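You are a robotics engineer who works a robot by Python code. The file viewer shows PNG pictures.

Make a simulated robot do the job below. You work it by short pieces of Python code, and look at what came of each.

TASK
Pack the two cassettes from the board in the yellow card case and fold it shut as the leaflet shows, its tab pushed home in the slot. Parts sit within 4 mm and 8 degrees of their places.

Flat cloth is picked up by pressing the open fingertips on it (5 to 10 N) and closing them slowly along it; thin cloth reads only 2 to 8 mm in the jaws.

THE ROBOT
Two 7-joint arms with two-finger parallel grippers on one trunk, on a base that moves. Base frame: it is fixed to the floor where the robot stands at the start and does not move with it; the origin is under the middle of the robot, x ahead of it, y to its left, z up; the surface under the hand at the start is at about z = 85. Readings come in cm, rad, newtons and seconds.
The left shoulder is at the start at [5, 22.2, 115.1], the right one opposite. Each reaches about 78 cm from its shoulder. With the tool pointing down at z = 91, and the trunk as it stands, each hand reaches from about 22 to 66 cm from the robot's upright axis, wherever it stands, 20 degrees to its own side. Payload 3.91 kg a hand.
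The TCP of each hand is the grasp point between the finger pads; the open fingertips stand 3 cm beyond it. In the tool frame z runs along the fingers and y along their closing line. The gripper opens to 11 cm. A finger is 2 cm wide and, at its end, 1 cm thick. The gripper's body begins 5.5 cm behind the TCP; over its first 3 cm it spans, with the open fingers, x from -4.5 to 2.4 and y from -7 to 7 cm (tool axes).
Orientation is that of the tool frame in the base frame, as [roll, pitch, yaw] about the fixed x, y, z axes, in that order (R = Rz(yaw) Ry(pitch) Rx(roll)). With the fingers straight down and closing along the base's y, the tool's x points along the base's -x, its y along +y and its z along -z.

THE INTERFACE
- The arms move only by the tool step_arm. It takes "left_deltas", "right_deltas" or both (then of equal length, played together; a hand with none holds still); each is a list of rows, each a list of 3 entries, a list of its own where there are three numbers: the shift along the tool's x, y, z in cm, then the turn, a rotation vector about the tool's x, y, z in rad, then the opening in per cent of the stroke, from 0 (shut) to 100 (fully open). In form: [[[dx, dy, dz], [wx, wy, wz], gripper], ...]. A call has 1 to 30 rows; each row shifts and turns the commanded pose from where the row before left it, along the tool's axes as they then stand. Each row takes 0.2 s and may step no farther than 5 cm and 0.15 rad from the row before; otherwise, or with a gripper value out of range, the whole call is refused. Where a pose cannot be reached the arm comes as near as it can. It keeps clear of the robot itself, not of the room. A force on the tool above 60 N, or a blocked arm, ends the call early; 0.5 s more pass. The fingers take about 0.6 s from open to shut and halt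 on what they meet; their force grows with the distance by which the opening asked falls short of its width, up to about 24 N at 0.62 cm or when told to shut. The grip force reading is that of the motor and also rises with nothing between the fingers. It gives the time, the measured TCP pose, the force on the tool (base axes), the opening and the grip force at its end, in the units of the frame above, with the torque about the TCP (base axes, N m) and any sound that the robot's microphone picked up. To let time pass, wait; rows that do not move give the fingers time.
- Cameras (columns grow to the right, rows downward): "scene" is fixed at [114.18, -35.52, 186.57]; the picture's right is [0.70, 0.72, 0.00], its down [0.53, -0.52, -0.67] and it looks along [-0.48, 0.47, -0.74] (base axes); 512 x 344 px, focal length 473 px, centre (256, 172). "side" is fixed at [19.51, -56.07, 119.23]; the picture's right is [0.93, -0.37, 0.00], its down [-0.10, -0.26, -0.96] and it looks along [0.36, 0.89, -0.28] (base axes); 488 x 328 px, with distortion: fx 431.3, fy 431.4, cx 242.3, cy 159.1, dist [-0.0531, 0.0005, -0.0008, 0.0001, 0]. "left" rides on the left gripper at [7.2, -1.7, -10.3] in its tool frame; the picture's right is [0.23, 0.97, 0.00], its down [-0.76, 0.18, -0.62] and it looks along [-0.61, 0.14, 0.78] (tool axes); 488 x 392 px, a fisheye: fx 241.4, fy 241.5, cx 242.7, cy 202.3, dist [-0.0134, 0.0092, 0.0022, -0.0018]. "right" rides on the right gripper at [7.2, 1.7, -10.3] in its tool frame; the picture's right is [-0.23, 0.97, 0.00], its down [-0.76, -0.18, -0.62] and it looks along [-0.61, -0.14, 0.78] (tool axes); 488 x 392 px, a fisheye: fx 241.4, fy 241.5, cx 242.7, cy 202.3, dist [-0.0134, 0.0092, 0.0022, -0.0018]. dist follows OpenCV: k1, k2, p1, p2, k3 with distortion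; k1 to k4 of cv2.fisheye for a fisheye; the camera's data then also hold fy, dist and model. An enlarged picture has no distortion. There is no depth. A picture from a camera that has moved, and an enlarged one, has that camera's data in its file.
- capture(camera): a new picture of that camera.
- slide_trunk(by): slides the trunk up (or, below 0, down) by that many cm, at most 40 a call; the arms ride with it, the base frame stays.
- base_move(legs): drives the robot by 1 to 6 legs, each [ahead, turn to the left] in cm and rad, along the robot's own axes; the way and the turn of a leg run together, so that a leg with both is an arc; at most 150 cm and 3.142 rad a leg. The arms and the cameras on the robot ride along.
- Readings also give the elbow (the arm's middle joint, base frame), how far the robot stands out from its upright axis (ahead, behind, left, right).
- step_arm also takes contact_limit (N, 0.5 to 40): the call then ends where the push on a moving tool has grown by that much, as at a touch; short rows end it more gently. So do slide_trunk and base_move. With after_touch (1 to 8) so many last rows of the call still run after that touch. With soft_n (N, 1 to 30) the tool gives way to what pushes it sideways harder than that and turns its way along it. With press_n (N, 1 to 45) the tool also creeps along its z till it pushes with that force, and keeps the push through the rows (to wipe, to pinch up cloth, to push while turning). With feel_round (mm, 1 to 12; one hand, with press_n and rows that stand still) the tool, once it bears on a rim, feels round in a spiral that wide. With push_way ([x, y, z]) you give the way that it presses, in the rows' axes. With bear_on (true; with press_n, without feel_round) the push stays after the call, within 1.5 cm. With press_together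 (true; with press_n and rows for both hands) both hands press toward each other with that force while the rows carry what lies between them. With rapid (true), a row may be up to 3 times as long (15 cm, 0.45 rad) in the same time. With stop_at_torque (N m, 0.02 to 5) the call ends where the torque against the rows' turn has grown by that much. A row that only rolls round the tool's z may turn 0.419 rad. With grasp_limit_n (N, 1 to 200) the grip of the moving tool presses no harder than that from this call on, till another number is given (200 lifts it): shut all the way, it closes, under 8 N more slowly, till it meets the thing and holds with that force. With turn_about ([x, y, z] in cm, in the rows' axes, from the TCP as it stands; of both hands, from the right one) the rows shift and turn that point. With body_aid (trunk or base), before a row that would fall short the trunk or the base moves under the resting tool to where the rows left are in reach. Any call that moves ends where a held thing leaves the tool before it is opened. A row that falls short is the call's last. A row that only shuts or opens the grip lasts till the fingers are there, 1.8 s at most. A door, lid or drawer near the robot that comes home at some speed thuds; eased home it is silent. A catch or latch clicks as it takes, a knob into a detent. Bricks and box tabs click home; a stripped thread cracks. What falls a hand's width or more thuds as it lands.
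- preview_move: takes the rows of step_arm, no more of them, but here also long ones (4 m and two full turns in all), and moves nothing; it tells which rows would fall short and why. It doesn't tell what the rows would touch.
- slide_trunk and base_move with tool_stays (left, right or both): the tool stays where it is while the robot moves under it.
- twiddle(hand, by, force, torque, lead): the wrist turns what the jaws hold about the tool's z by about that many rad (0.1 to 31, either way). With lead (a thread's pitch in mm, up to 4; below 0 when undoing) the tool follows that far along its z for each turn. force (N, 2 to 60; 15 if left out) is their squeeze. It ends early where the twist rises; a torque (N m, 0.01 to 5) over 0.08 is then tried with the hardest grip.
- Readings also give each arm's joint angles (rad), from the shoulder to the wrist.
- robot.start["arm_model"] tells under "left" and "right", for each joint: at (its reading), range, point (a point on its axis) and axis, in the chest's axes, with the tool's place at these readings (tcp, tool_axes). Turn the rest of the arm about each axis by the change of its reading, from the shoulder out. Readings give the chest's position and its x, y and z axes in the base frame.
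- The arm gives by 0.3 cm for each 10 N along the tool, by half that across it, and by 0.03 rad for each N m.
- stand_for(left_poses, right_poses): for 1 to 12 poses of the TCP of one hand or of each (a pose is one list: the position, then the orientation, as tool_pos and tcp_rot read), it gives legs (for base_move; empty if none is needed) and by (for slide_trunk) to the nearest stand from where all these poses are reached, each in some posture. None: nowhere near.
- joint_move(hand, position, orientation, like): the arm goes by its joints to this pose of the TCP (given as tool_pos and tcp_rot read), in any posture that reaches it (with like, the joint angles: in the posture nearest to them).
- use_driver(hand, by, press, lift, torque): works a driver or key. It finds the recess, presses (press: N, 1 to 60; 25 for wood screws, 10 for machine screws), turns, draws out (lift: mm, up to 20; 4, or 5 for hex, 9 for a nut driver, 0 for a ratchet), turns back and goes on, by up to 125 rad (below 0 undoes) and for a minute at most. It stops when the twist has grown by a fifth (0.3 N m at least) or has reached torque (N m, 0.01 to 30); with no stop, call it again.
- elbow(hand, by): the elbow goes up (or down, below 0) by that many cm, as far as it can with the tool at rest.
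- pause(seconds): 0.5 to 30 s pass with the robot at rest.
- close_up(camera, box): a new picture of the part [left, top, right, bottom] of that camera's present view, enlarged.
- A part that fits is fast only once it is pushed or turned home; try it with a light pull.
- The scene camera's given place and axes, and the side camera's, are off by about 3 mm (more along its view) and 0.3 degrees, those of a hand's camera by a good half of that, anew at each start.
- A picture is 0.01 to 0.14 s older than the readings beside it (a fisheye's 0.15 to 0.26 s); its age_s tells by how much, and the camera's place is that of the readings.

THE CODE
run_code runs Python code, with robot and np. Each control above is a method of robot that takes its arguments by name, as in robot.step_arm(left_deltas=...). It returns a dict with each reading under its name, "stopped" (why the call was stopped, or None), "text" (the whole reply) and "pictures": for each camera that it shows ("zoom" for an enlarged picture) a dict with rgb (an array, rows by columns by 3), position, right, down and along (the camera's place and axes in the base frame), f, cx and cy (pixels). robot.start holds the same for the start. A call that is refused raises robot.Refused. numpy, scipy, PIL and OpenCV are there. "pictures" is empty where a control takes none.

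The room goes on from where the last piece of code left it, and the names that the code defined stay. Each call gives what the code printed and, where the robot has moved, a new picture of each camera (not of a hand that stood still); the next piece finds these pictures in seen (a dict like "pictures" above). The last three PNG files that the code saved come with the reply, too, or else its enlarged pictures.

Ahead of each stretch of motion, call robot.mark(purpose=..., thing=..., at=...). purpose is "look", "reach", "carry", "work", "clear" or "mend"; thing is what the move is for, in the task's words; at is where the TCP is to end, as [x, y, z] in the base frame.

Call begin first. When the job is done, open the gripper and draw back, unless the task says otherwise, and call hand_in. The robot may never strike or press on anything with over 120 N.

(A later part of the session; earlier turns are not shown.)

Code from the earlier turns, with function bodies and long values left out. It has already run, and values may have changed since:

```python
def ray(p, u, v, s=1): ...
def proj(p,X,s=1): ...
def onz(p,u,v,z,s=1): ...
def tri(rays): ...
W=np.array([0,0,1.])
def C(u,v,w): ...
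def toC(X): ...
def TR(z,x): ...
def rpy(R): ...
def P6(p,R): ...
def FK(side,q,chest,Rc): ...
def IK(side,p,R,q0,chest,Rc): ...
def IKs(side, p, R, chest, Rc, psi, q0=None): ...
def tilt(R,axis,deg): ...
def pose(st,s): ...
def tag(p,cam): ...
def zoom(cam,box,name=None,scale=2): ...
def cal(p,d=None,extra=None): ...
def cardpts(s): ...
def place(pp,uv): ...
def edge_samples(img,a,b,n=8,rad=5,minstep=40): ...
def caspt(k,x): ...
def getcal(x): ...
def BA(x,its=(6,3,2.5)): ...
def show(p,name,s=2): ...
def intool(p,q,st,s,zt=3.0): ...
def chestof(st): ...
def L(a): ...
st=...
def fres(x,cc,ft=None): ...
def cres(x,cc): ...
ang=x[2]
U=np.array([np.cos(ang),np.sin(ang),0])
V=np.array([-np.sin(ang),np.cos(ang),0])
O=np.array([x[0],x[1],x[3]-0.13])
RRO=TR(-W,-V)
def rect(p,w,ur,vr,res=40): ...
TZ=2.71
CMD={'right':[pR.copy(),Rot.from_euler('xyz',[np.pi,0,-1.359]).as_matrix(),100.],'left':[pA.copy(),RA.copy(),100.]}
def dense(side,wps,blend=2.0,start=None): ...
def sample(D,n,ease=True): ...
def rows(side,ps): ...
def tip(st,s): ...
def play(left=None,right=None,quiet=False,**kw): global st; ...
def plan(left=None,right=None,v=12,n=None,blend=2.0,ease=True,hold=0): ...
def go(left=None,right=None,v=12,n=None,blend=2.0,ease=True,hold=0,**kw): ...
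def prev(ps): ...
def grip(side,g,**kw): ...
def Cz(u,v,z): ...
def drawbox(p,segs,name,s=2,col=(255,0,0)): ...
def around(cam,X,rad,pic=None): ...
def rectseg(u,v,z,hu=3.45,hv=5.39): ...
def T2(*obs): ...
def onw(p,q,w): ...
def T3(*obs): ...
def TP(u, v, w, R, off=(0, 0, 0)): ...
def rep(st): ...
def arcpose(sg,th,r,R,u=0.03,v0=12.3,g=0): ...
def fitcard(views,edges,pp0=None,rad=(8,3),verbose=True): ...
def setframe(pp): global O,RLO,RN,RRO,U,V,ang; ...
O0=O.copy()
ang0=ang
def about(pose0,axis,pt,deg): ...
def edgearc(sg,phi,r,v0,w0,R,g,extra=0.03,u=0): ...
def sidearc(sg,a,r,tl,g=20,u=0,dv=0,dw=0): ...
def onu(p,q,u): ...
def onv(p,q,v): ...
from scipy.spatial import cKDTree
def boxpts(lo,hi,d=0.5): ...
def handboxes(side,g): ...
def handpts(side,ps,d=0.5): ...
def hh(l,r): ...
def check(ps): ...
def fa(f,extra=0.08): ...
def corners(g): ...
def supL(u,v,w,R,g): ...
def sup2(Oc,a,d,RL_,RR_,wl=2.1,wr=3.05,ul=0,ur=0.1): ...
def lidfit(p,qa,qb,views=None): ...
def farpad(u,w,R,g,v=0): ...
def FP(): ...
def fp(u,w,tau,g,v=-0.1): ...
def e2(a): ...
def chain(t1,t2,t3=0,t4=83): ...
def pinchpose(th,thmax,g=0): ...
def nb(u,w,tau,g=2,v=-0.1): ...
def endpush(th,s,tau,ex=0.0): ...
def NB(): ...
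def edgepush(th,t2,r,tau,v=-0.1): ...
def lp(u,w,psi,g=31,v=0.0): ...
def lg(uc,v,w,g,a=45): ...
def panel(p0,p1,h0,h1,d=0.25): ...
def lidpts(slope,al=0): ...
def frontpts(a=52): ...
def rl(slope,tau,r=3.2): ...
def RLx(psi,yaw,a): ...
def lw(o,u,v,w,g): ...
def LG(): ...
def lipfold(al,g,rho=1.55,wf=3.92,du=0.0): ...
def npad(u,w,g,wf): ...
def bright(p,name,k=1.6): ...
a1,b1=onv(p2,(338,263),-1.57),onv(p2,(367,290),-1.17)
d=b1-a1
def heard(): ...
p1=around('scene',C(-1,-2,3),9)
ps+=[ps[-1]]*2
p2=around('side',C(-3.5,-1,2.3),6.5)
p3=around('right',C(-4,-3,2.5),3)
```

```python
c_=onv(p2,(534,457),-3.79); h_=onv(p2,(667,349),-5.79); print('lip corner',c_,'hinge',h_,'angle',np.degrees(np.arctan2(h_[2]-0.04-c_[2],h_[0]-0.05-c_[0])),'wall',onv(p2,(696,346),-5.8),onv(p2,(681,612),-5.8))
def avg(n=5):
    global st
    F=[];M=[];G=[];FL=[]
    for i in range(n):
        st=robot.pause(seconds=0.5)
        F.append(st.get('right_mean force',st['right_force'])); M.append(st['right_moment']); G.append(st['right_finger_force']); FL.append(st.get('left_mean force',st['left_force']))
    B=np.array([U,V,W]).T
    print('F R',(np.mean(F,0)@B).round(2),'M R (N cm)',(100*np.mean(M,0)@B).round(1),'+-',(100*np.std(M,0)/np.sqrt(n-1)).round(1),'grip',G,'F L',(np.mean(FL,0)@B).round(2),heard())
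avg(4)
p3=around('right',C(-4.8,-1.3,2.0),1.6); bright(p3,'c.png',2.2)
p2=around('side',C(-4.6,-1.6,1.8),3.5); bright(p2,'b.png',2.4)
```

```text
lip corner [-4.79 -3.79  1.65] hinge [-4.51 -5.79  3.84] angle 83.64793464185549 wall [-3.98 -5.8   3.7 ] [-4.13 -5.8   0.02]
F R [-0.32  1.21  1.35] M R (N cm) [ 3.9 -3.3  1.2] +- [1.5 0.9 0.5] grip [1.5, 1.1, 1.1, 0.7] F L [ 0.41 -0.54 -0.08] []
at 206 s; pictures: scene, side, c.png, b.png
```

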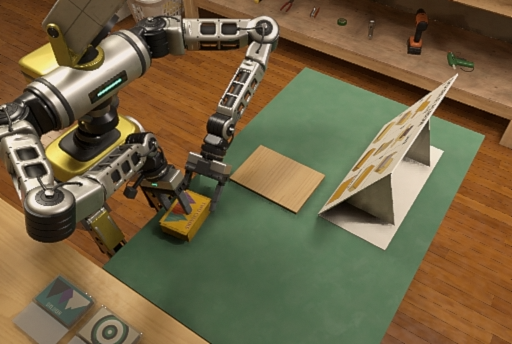

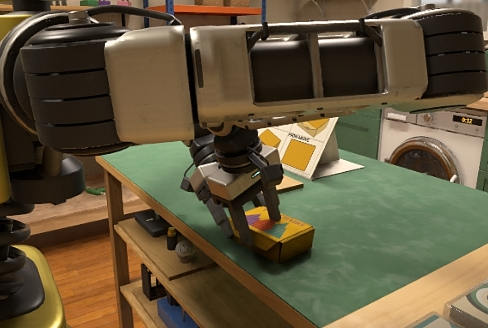

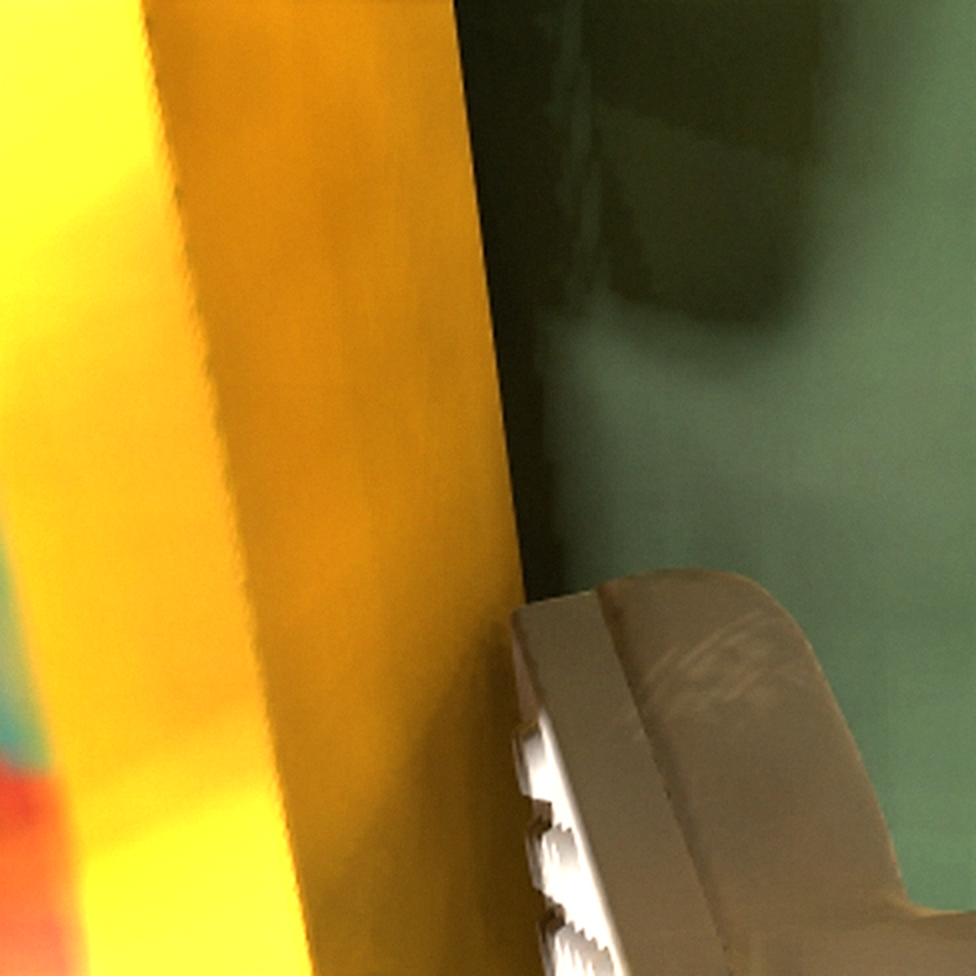

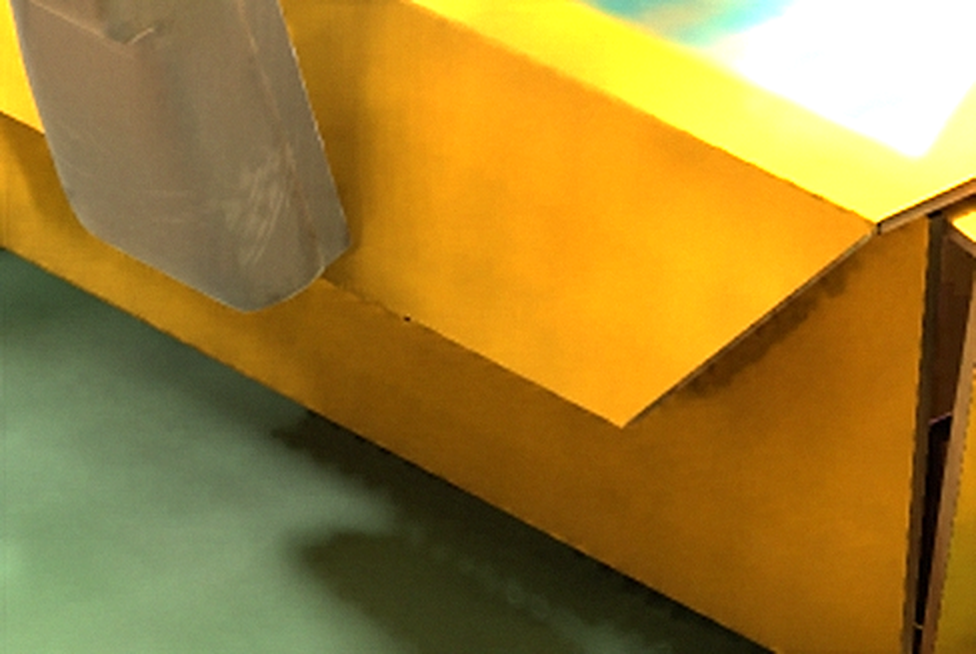

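```python
ps=[npad(*a) for a in [(-4.85,2.04,50,4.1),(-4.55,2.02,50,4.15),(-4.25,2.02,50,4.15),(-4.0,2.02,50,4.15),(-3.8,2.02,50,4.15)]]
ps+=[ps[-1]]*3
robot.mark(purpose='work',thing='lip and tab of the card case',at=L(ps[-1][0]))
play(right=ps,quiet=True); NB(); FP(); LG(); print(heard(), st['right_mean force'], st['right_finger_force'])
p2=around('side',C(-3.5,-1,2.3),6.5); bright(p2,'b.png')
p3=around('right',C(-4,-4,2.5),3); bright(p3,'c.png')
p1=around('scene',C(-1,-2,3),9); show(p1,'a.png')
```

```text
near back edge [-5.04 -0.1   1.57] tau -21.7 out 0.1 F R [-4.6  0.6  1.3] F L [ 4.7  0.3 -0.3] cmd err [-0.17  0.06 -0.07]
far pad [ 1.15 -0.08  4.05] F right uvw [-4.57  0.62  1.3 ] F left [ 4.69  0.3  -0.3 ] M [-0.09, 0.21, 0.03] None
L pads [-3.83  4.94  0.86] [4.22 5.02 0.87] gap 8.05 9.6 err [0.47 0.3  0.1 ] [-0.  -0.1  0.6]
['heard: click'] [-4.65, -2.43, 1.14] 2.5
at 207 s; pictures: scene, right, side, b.png, c.png, a.png
```

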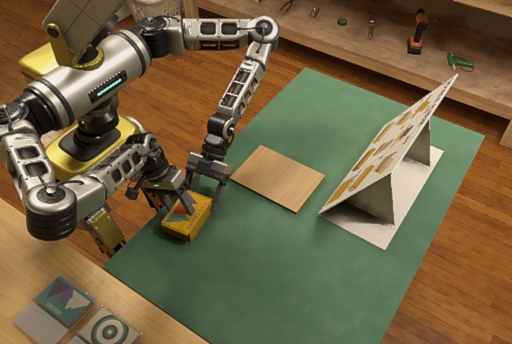

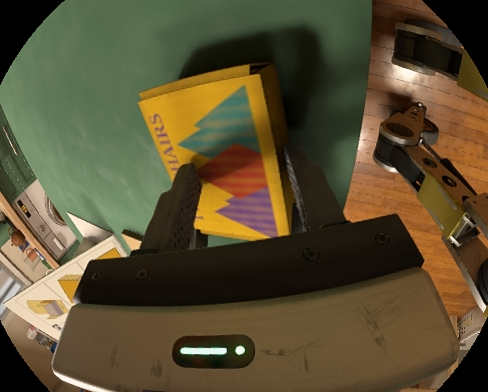

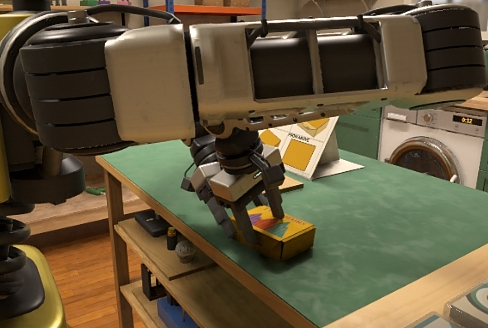

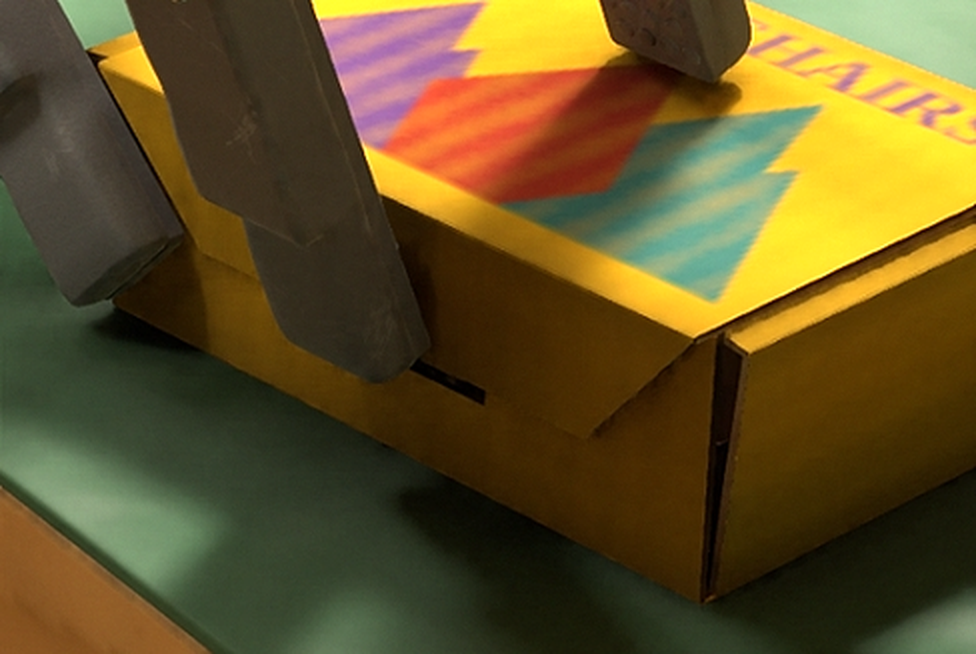

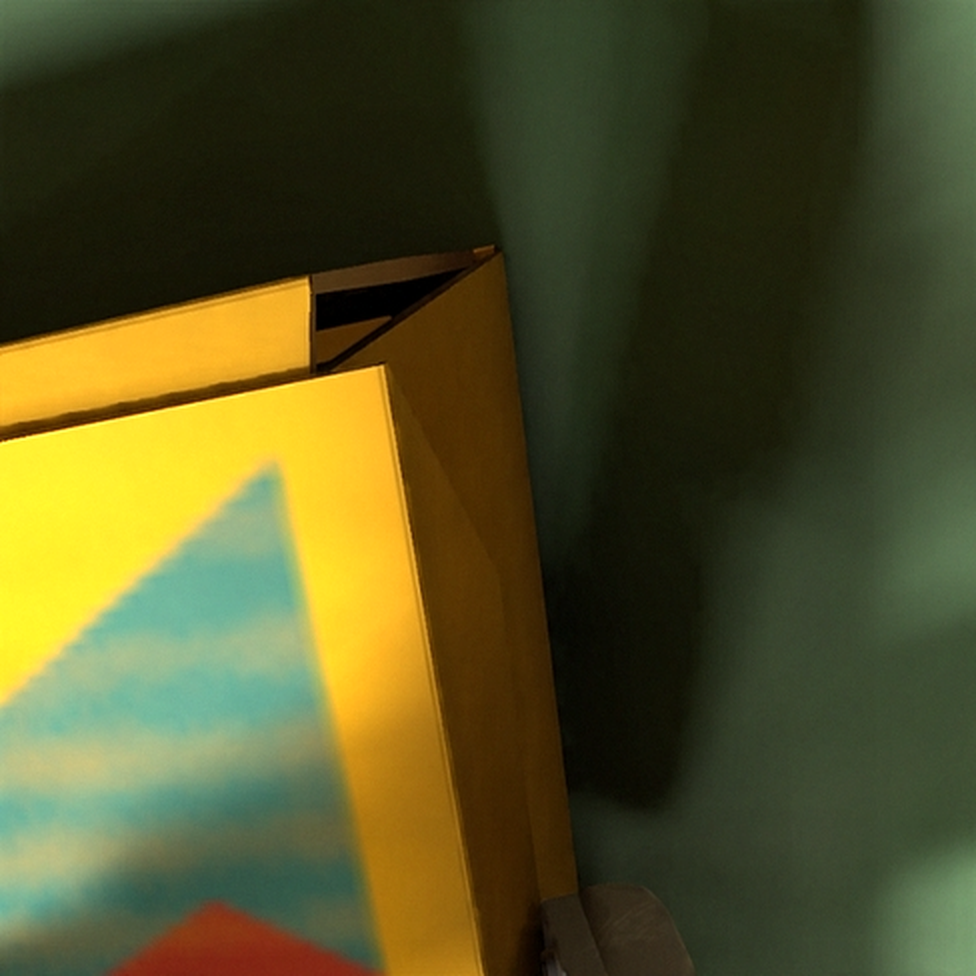

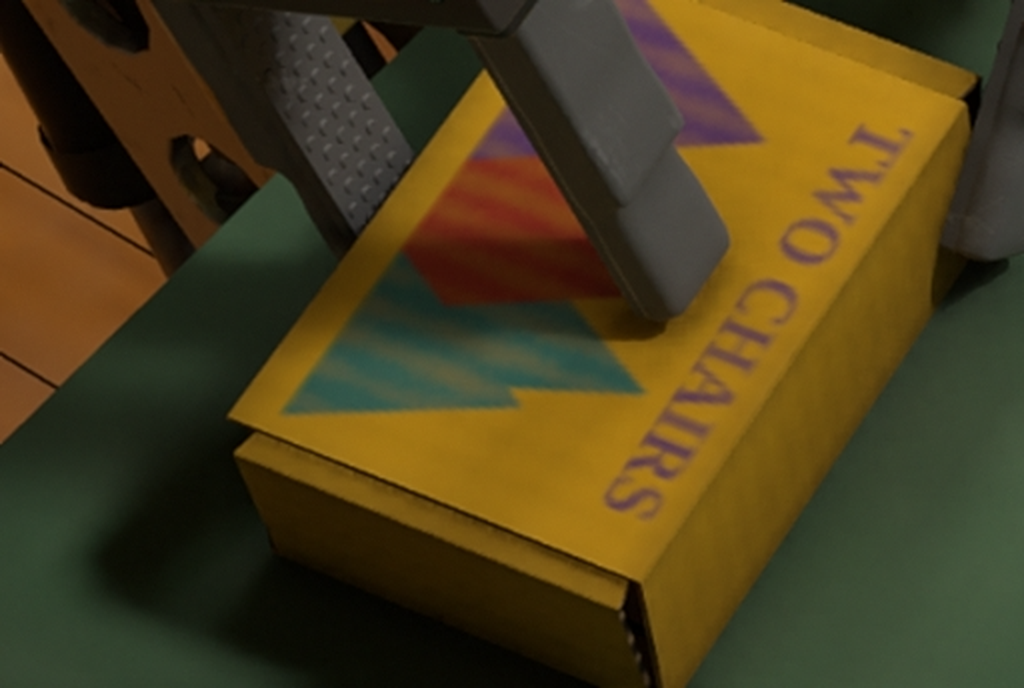

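```python
c_=onv(p2,(587,438),-3.75); h_=onv(p2,(694,338),-5.75); print('lip corner',c_,'hinge',h_,'angle',np.degrees(np.arctan2(h_[2]-0.04-c_[2],h_[0]-0.05-c_[0])),'wall',onv(p2,(716,333),-5.76),onv(p2,(702,601),-5.76))
ps=[npad(*a) for a in [(-4.05,2.02,50,4.15),(-4.35,2.02,50,4.15),(-4.6,2.02,50,4.15)]]
ps+=[ps[-1]]*3
robot.mark(purpose='clear',thing='lip and tab of the card case',at=L(ps[-1][0]))
play(right=ps,quiet=True); NB(); FP(); LG(); print(heard(), st['right_mean force'], st['right_finger_force'])
p2=around('side',C(-3.5,-1,2.3),6.5); bright(p2,'b.png')
p3=around('right',C(-4,-3,2.5),3); bright(p3,'c.png')
```

```text
lip corner [-3.78 -3.75  1.54] hinge [-3.97 -5.75  3.79] angle 96.23590332132709 wall [-3.58 -5.76  3.73] [-3.69 -5.76 -0.01]
near back edge [-5.57 -0.05  1.59] tau -22.3 out 0.0 F R [-0.2  0.1 -0.8] F L [ 0.3 -0.4  0.4] cmd err [ 0.02  0.09 -0.05]
far pad [ 0.51 -0.07  4.08] F right uvw [-0.19  0.07 -0.8 ] F left [ 0.27 -0.42  0.4 ] M [0.0, 0.01, 0.01] None
L pads [-4.16  4.83  0.93] [3.89 4.82 0.91] gap 8.05 9.0 err [0.17 0.15 0.16] [-0.   0.1 -0.1]
[] [0.05, 0.14, 0.2] 0.0
at 209 s; pictures: scene, right, side, b.png, c.png
```

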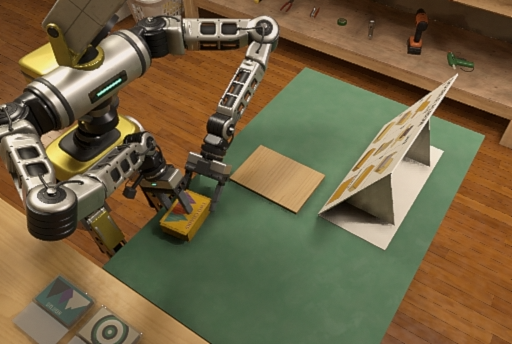

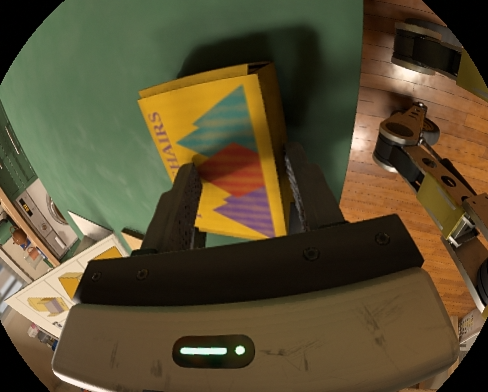

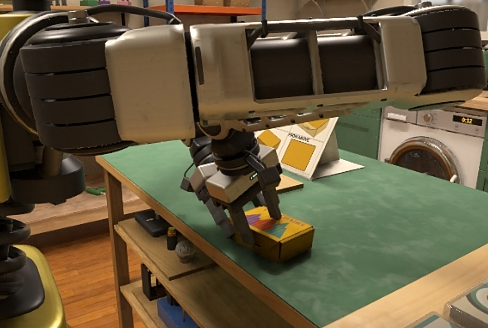

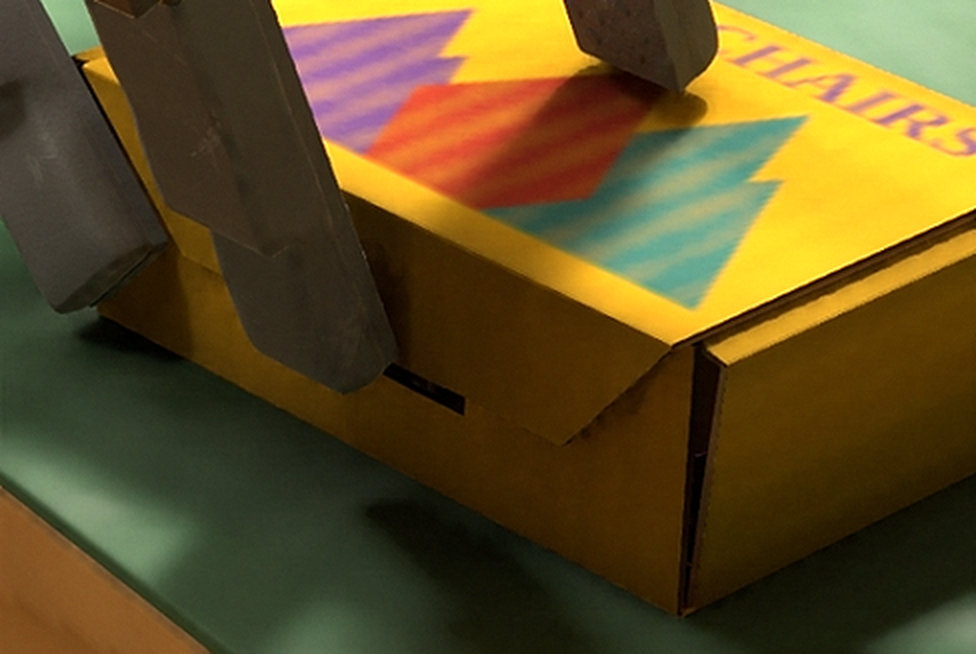

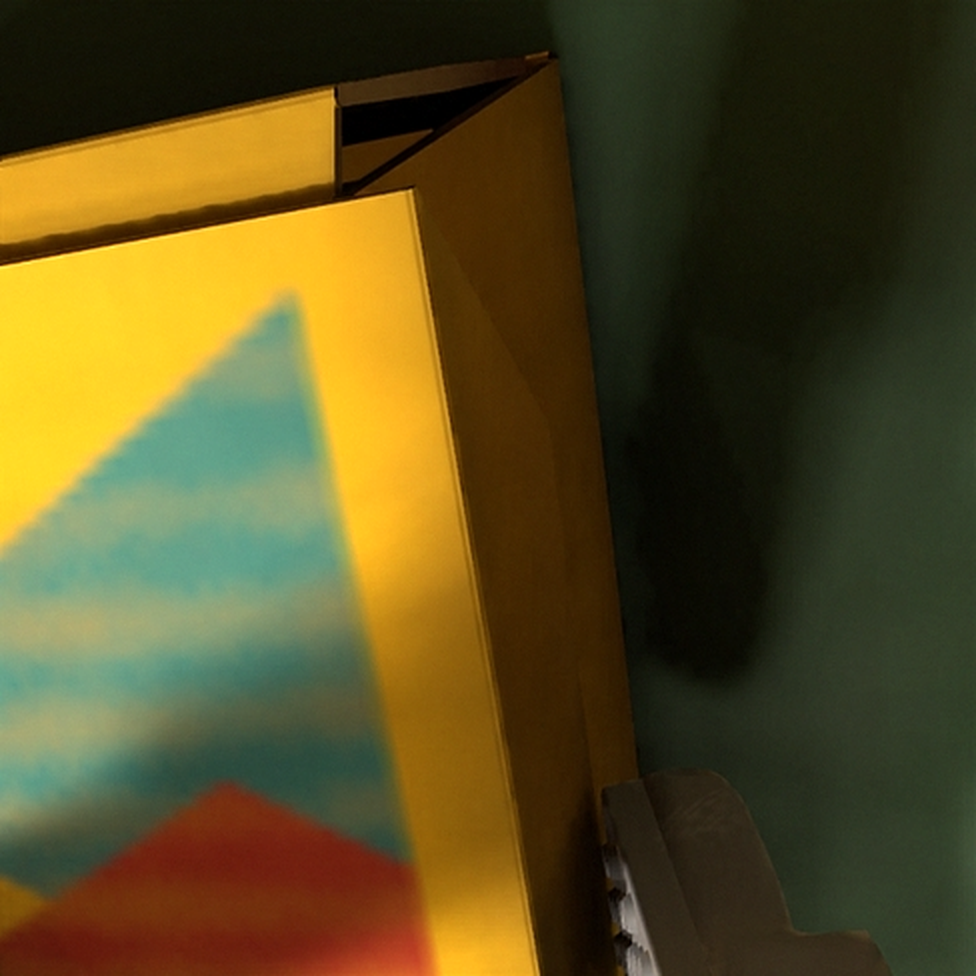

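```python
Oc=C(-0.10,-0.09,0); dyaw=np.degrees(ang0-ang); Ot=np.array([O0[0],O0[1],O[2]]); print(Oc,Ot,dyaw)
lt=about(CMD['left'],W,Oc,dyaw); lt[0]=lt[0]+(Ot-Oc)
r_a=npad(-5.1,2.9,50,4.9); r_b=[TP(-1.2,-2.0,6.0,tilt(RRO,V,-9)),tilt(RRO,V,-9),50]
setframe([O0[0],O0[1],ang0])
def rside(v,w,g=50): return [TP(0,v-1.0,w,RRO),RRO,g]     # v of the fingers' inner side faces
PR=plan(right=[r_a,r_b,rside(-7.4,5.6),rside(-7.2,2.2)],v=11,blend=[0.6,2.5,2.0])['right']; n=len(PR)
PL=[CMD['left']]*2+plan(left=[lt],n=n-5)['left']; PL+= [PL[-1]]*(n-len(PL))
PS={'left':PL,'right':PR}; print(n); check(PS)
def casepts(l):
    Q=l[1]@lt[1].T; X=np.array([C(*x_) for x_ in boxpts((-4.35,-6.35,0),(4.05,6.35,3.95),0.4)]); return l[0]+(X-lt[0])@Q.T
print('case-right',np.array([cKDTree(handpts('right',r_,0.3)).query(casepts(l_))[0].min() for l_,r_ in zip(PL,PR)]).round(1))
print('left camera lowest',min((handpts('left',l_)[:,2][(handpts('left',l_)-O)@V>12]).min() for l_ in PL)-O[2])
pv=robot.preview_move(left_deltas=rows('left',PL),right_deltas=rows('right',PR))['text']; print(pv)
```

```text
[48.69  3.13 85.28] [53.44  6.5  85.28] -8.018296826906976
8
hand gap [ 4.1  4.9  6.8  8.9 10.7 11.5 11.2 11. ]
left lowest [0.1 0.1 0.1 0.1 0.1 0.1 0.1 0.1]
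right lowest [2.6 3.8 5.  5.5 5.5 5.  3.2 2.2]
case-right [0.6 0.2 1.4 2.  1.7 1.4 0.9 0.9]
left camera lowest 2.403416664540927
every row is in reach
at 209 s; pictures: scene, side
```

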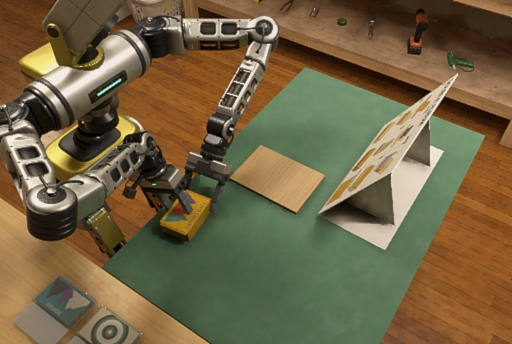

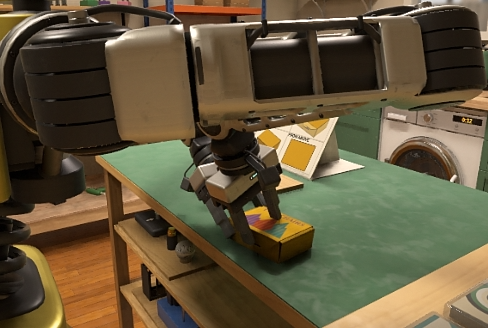

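```python
r_a2=[r_a[0]+2.0*W-0.1*U,r_a[1],50]; r_b[0]=r_b[0]+0.4*W
PR=plan(right=[r_a,r_a2,r_b,rside(-7.7,5.6),rside(-7.3,2.2)],n=15,blend=[0.6,1.0,2.5,2.0])['right']; n=len(PR)
PL=[CMD['left']]*2+plan(left=[lt],n=9)['left']; PL+= [PL[-1]]*(n-len(PL))
PS={'left':PL,'right':PR}
cl=np.array([cKDTree(handpts('right',r_,0.3)).query(casepts(l_))[0].min() for l_,r_ in zip(PL,PR)]); print(cl.round(1))
pv=robot.preview_move(left_deltas=rows('left',PL),right_deltas=rows('right',PR))['text']; print(pv)
if 'every row' in pv and cl[1:].min()>0.45:
    robot.mark(purpose='carry',thing='card case',at=L(lt[0]))
    play(**PS,quiet=True); NB(); LG(); print(heard())
    p2=around('side',C(0,0,2.3),10); bright(p2,'b.png',1.4)
    p1=around('scene',C(0,0,3),11); show(p1,'a.png')
    p3=around('right',C(0,-1,3),8); show(p3,'c.png')
```

```text
[0.4 0.6 1.  1.7 2.1 2.4 2.4 2.1 1.9 1.7 1.7 1.3 1.1 1.  1. ]
every row is in reach
near back edge [-3.83 -8.07  2.25] tau 0.4 out -0.1 F R [-0.2  0.   0.5] F L [-0.1  0.3 -0.1] cmd err [-0.03  0.24  0.02]
L pads [-4.09  4.94  0.94] [3.96 4.94 0.92] gap 8.05 9.6 err [0.14 0.18 0.16] [-0.2  0.1 -0.1]
[]
at 213 s; pictures: scene, right, left, side, b.png, a.png, c.png
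```

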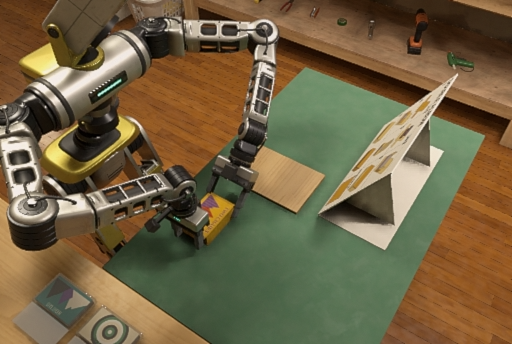

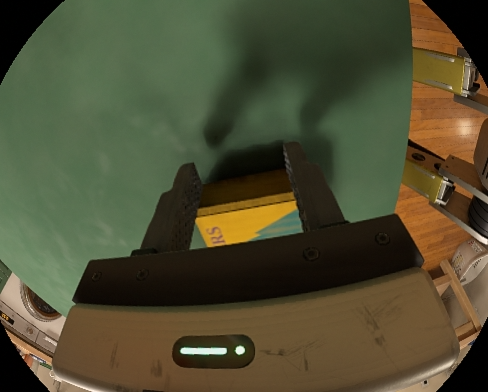

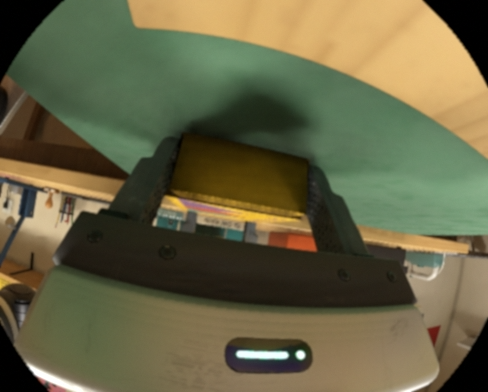

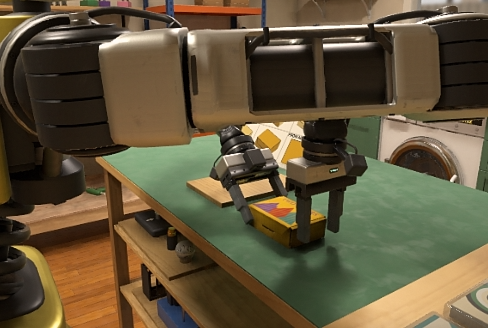

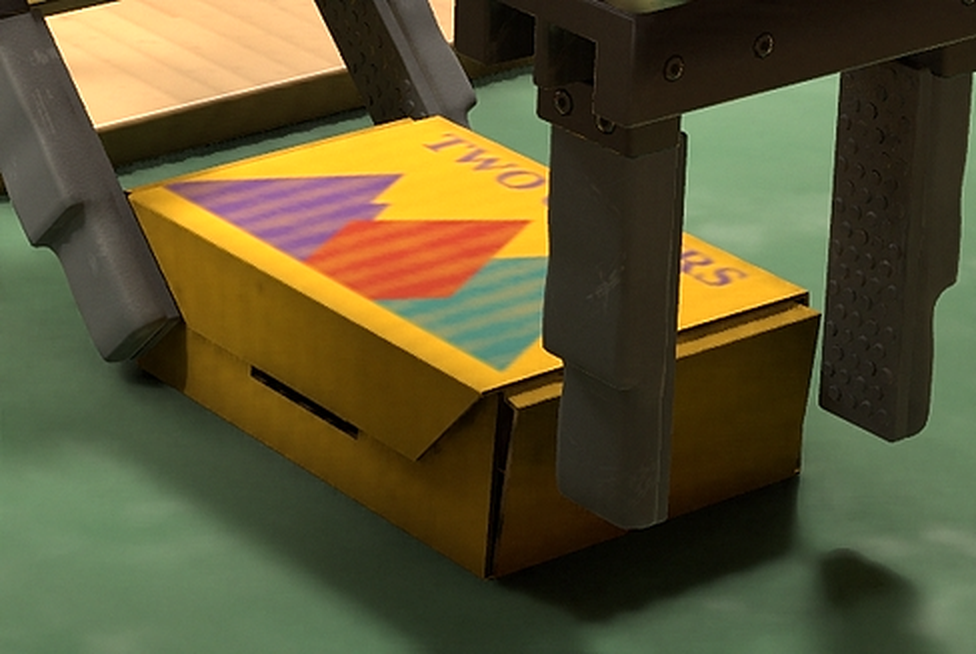

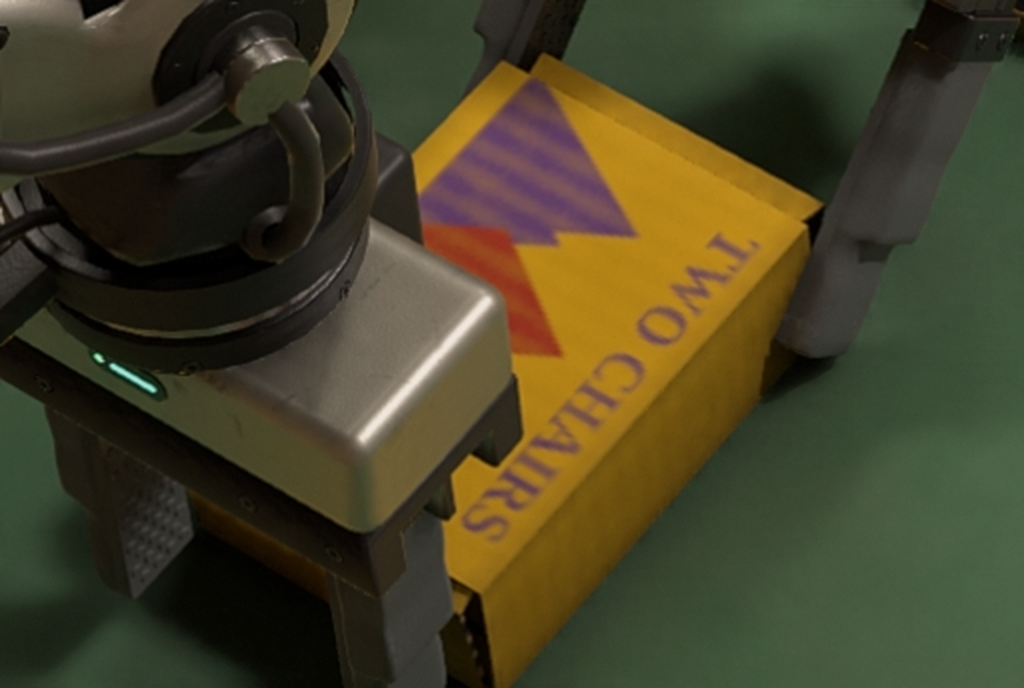

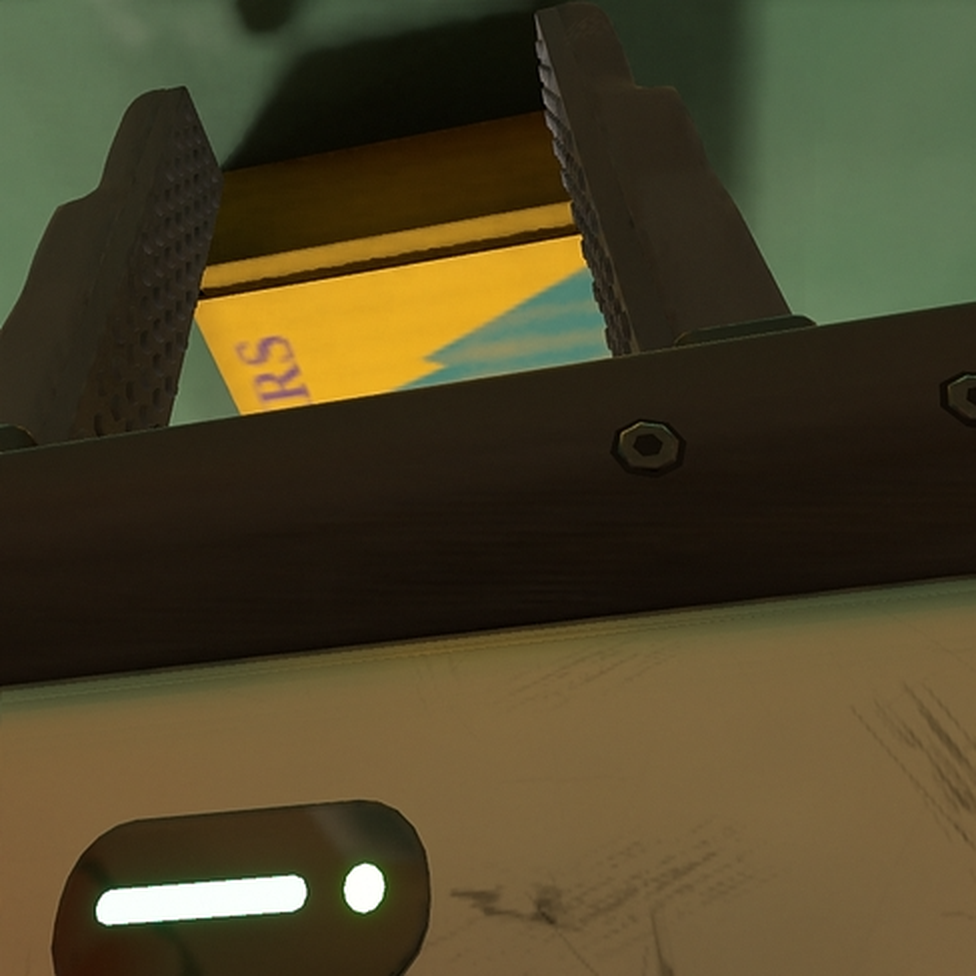

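```python
c=CMD['left']; t0=toC(c[0]+c[1][:,2]*TZ); print(t0)
ps=[lg(t0[0],t0[1],t0[2],80),lg(t0[0],t0[1]+0.25,t0[2]+0.1,84),lg(-0.18,5.8,1.25,84),lg(-0.15,6.9,1.8,84),lg(-0.13,7.5,2.15,84),lg(-0.12,7.65,2.25,72),lg(-0.12,7.6,2.25,57),lg(-0.12,7.5,2.25,45)]
robot.mark(purpose='reach',thing='side walls of the card case',at=L(ps[-1][0]))
grip('left',80,grasp_limit_n=200,quiet=True)
play(left=ps[1:],quiet=True); NB(); LG(); print(heard())
p2=around('side',C(0,0,2.3),10); bright(p2,'b.png',1.4)
p1=around('scene',C(0,0,2),11); show(p1,'a.png')
p4=around('left',C(0,5.5,2.5),7); show(p4,'c.png')
```

```text
[-0.2   4.77  0.77]
near back edge [-3.83 -8.09  2.27] tau 0.4 out -0.0 F R [-0.9 -0.   0.7] F L [ 0.6 -0.1  0. ] cmd err [-0.03  0.22  0.04]
L pads [-2.66  7.55  2.29] [2.29 7.56 2.29] gap 4.95 0.0 err [-0.06  0.06  0.04] [-0.2 -0.   0. ]
[]
at 215 s; pictures: scene, left, side, b.png, a.png, c.png
```

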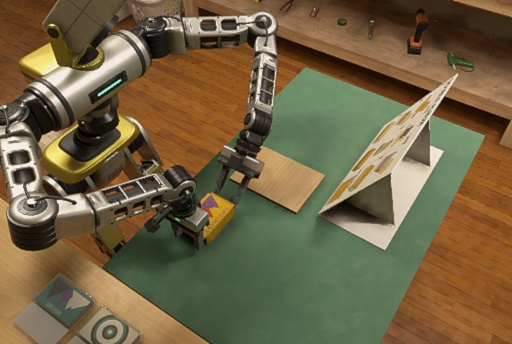

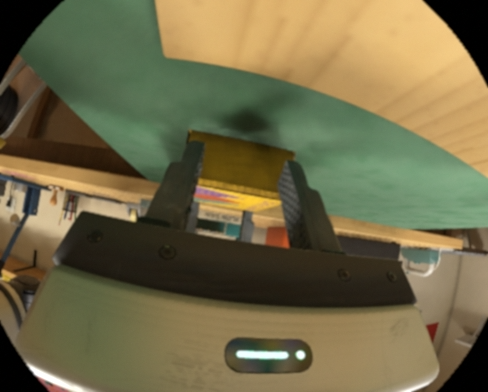

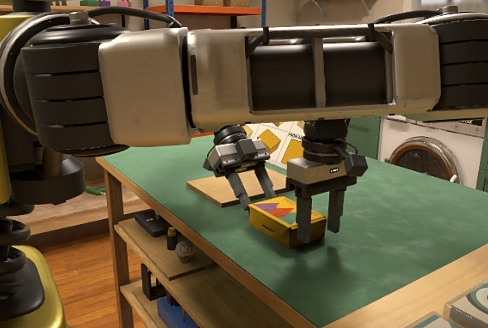

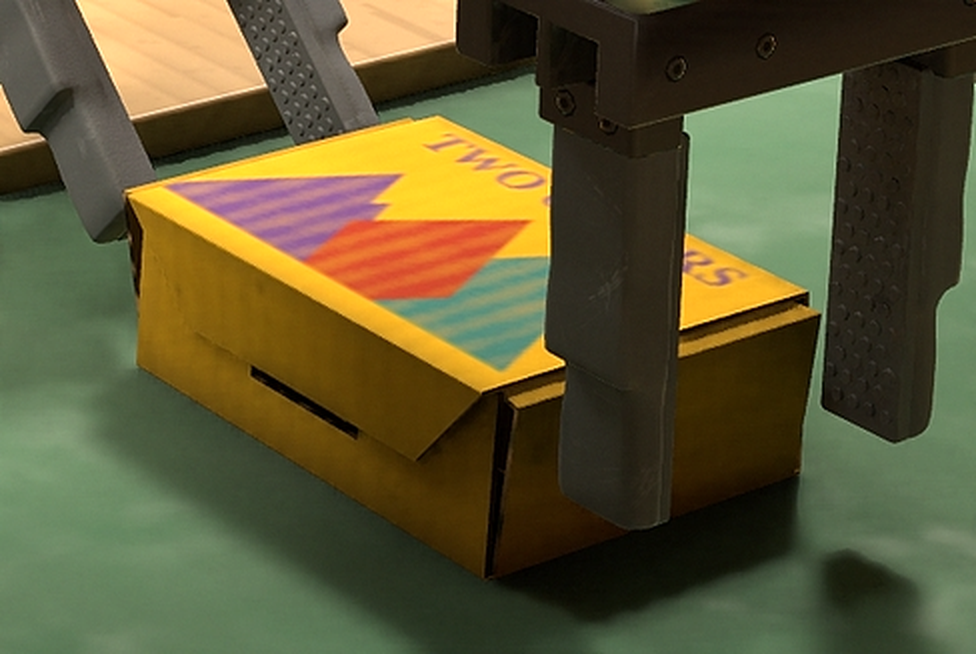

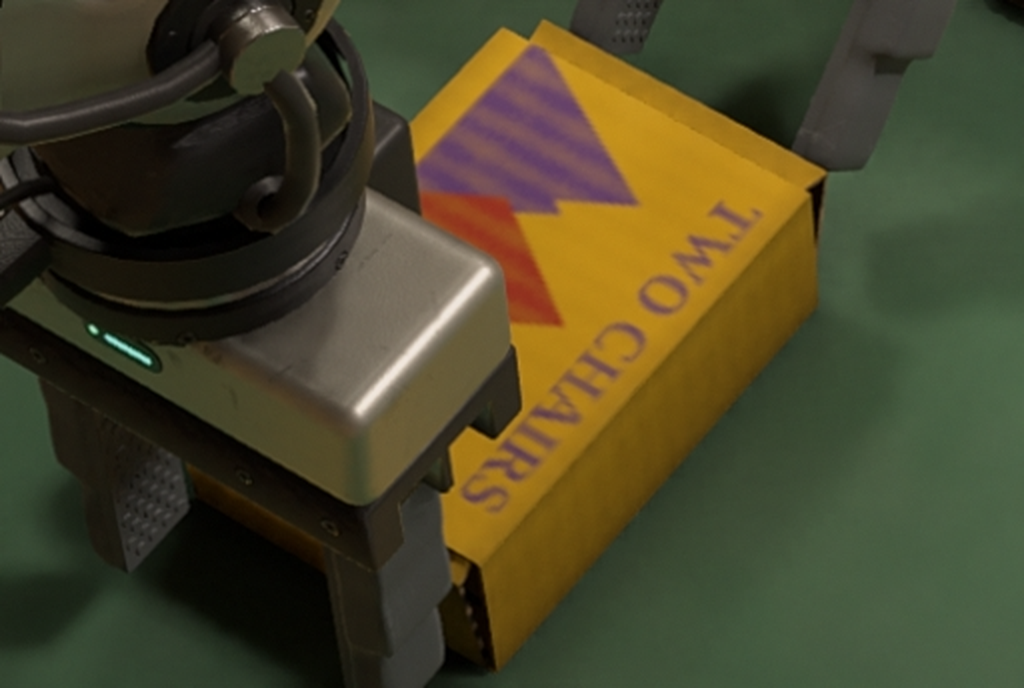

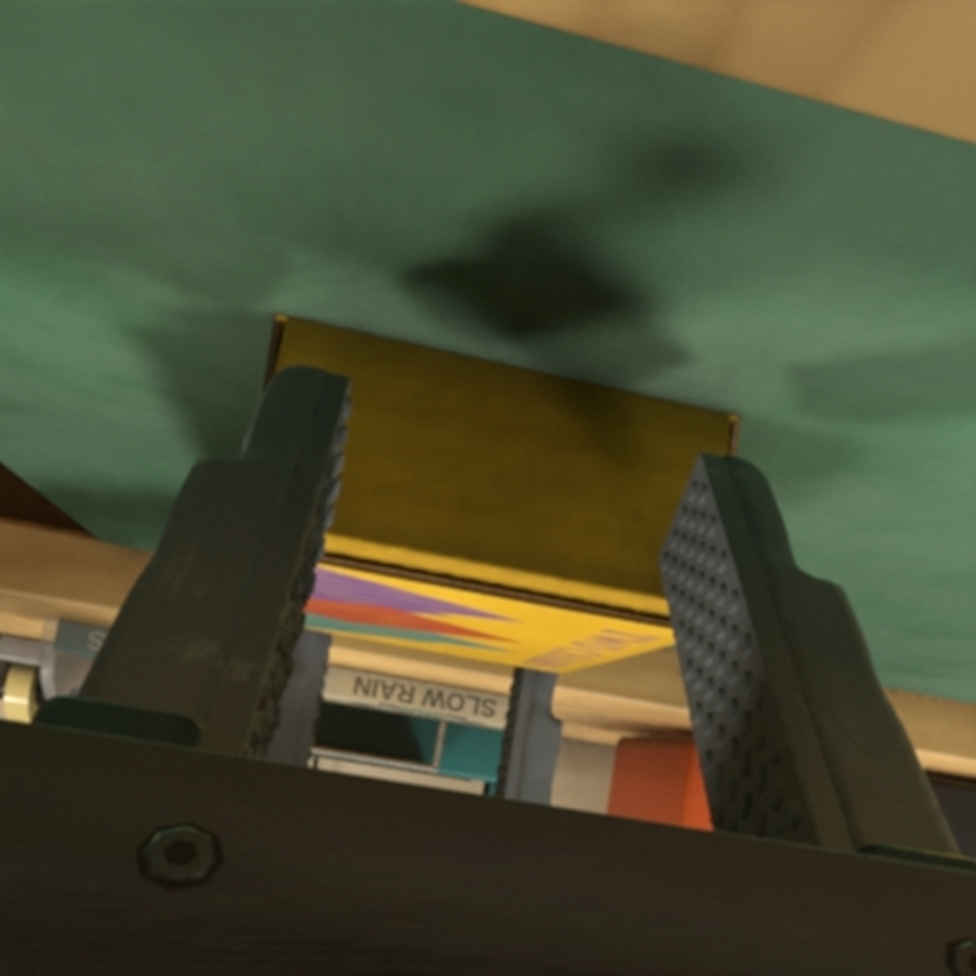

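```python
print('L side top front',T2((p1,(545,20)),(p2,(125,191))),'back',T2((p1,(826,172)),(p2,(412,118))))
print('lid L front',T2((p1,(502,28)),(p2,(131,197))),'lid L back',T2((p1,(810,193)),(p2,(438,116))),'lid R back',T2((p1,(482,565)),(p2,(808,292))))
print('base R back',T2((p1,(497,669)),(p2,(801,471))),'base L front',T2((p2,(137,365)),(p4,(275,315))),'base L back',T2((p1,(819,301)),(p4,(739,416))))
print('R side top back',T2((p1,(461,587)),(p2,(821,317))))
print('base R front',onw(p2,(486,578),0.02),'wall top R',onv(p2,(497,393),-5.7),'side top front R',onw(p2,(516,408),3.62),'lid R front',onv(p2,(481,392),-5.7))
print('R near pad corners',T2((p1,(189,503)),(p2,(669,520))), onw(p1,(189,503),2.27),onw(p1,(130,571),2.27))
pa=around('side',C(-3.9,-5.8,2.0),3.3); bright(pa,'b.png',2)
pb=around('scene',C(3.5,5.8,2.5),3.5); bright(pb,'a.png',1.2)
```

```text
L side top front (array([-3.85,  6.55,  3.59]), array([0., 0.])) back (array([3.76, 6.45, 3.64]), array([0.03, 0.03]))
lid L front (array([-4.32,  5.67,  3.87]), array([0.02, 0.02])) lid L back (array([3.9 , 5.69, 3.88]), array([0., 0.])) lid R back (array([ 3.87, -5.69,  3.87]), array([0.01, 0.01]))
base R back (array([ 3.9 , -5.72,  0.06]), array([0.05, 0.05])) base L front (array([-4.08,  5.77, -0.05]), array([0.03, 0.03])) base L back (array([ 3.9 ,  5.81, -0.08]), array([0.02, 0.02]))
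R side top back (array([ 3.72, -6.22,  3.58]), array([0.02, 0.02]))
base R front [-4.1  -5.67  0.02] wall top R [-4.01 -5.7   3.78] side top front R [-3.91 -6.13  3.62] lid R front [-4.4 -5.7  3.9]
R near pad corners (array([-2.38, -7.79,  2.22]), array([0.78, 0.78])) [-2.88 -7.02  2.27] [-2.81 -9.    2.27]
at 215 s; pictures: b.png, a.png
```

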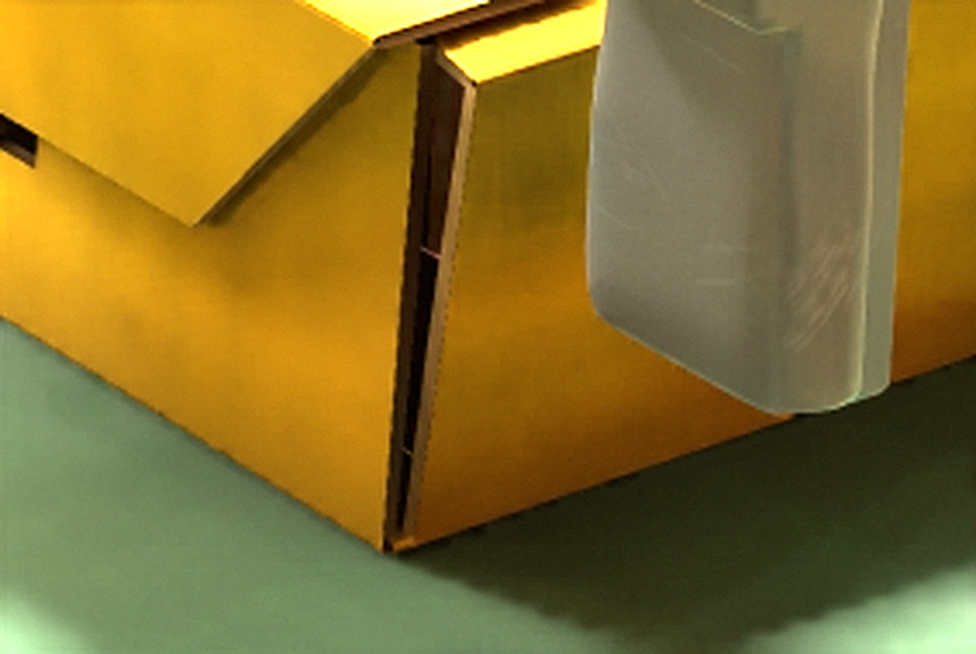

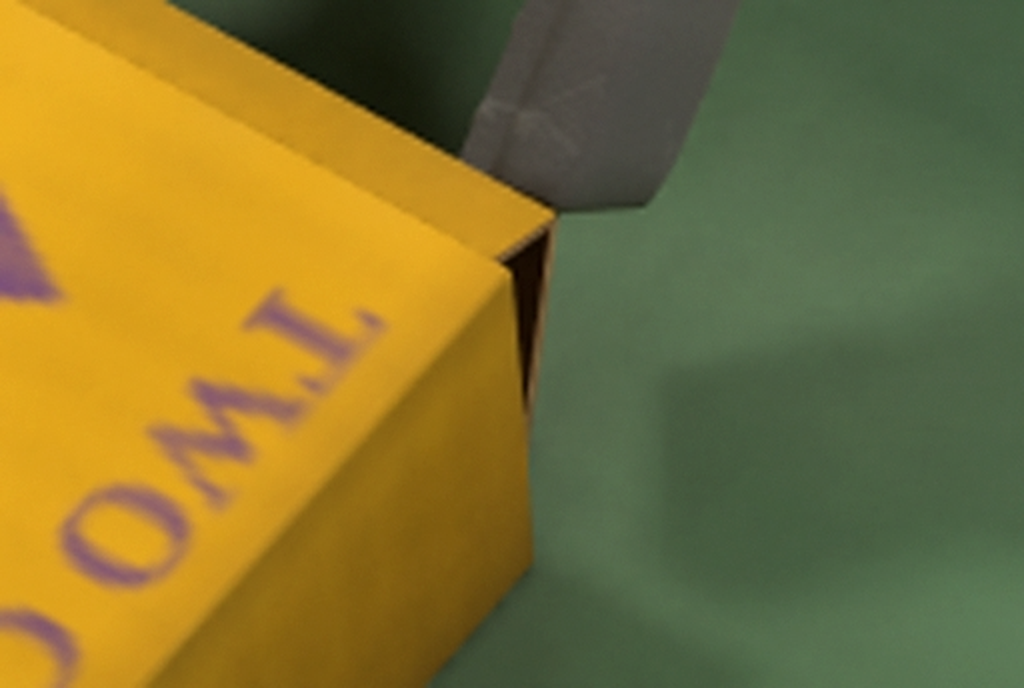

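```python
l0=list(CMD['left']); r0=list(CMD['right'])
steps=[(0.2,0.4),(0.4,0.78),(0.6,0.95),(0.8,1.1),(1.0,1.25),(1.18,1.38)]
PL=[[l0[0]-a*V+0.06*a*W,l0[1],l0[2]] for a,b in steps]; PR=[[r0[0]+b*V,r0[1],r0[2]] for a,b in steps]
PL+=[PL[-1]]*2; PR+=[PR[-1]]*2
robot.mark(purpose='work',thing='side walls of the card case',at=L(PL[-1][0]))
play(left=PL,right=PR,quiet=True,contact_limit=6); NB(); LG(); print(heard())
p2=around('side',C(0,0,2.3),10); bright(p2,'b.png',1.4)
p1=around('scene',C(0,0,2),11); show(p1,'a.png')
p3=around('right',C(0,-5,3),5); show(p3,'c.png')
```

```text
near back edge [-3.81 -6.93  2.22] tau 0.4 out -0.2 F R [-0.8 -4.1  2.4] F L [-0.3  4.9  0.3] cmd err [-0.01  0.   -0.01]
L pads [-2.56  6.67  2.37] [2.39 6.67 2.38] gap 4.95 0.0 err [0.03 0.35 0.05] [-0.  -0.1 -0.1]
[]
at 217 s; pictures: scene, right, left, side, b.png, a.png, c.png
```

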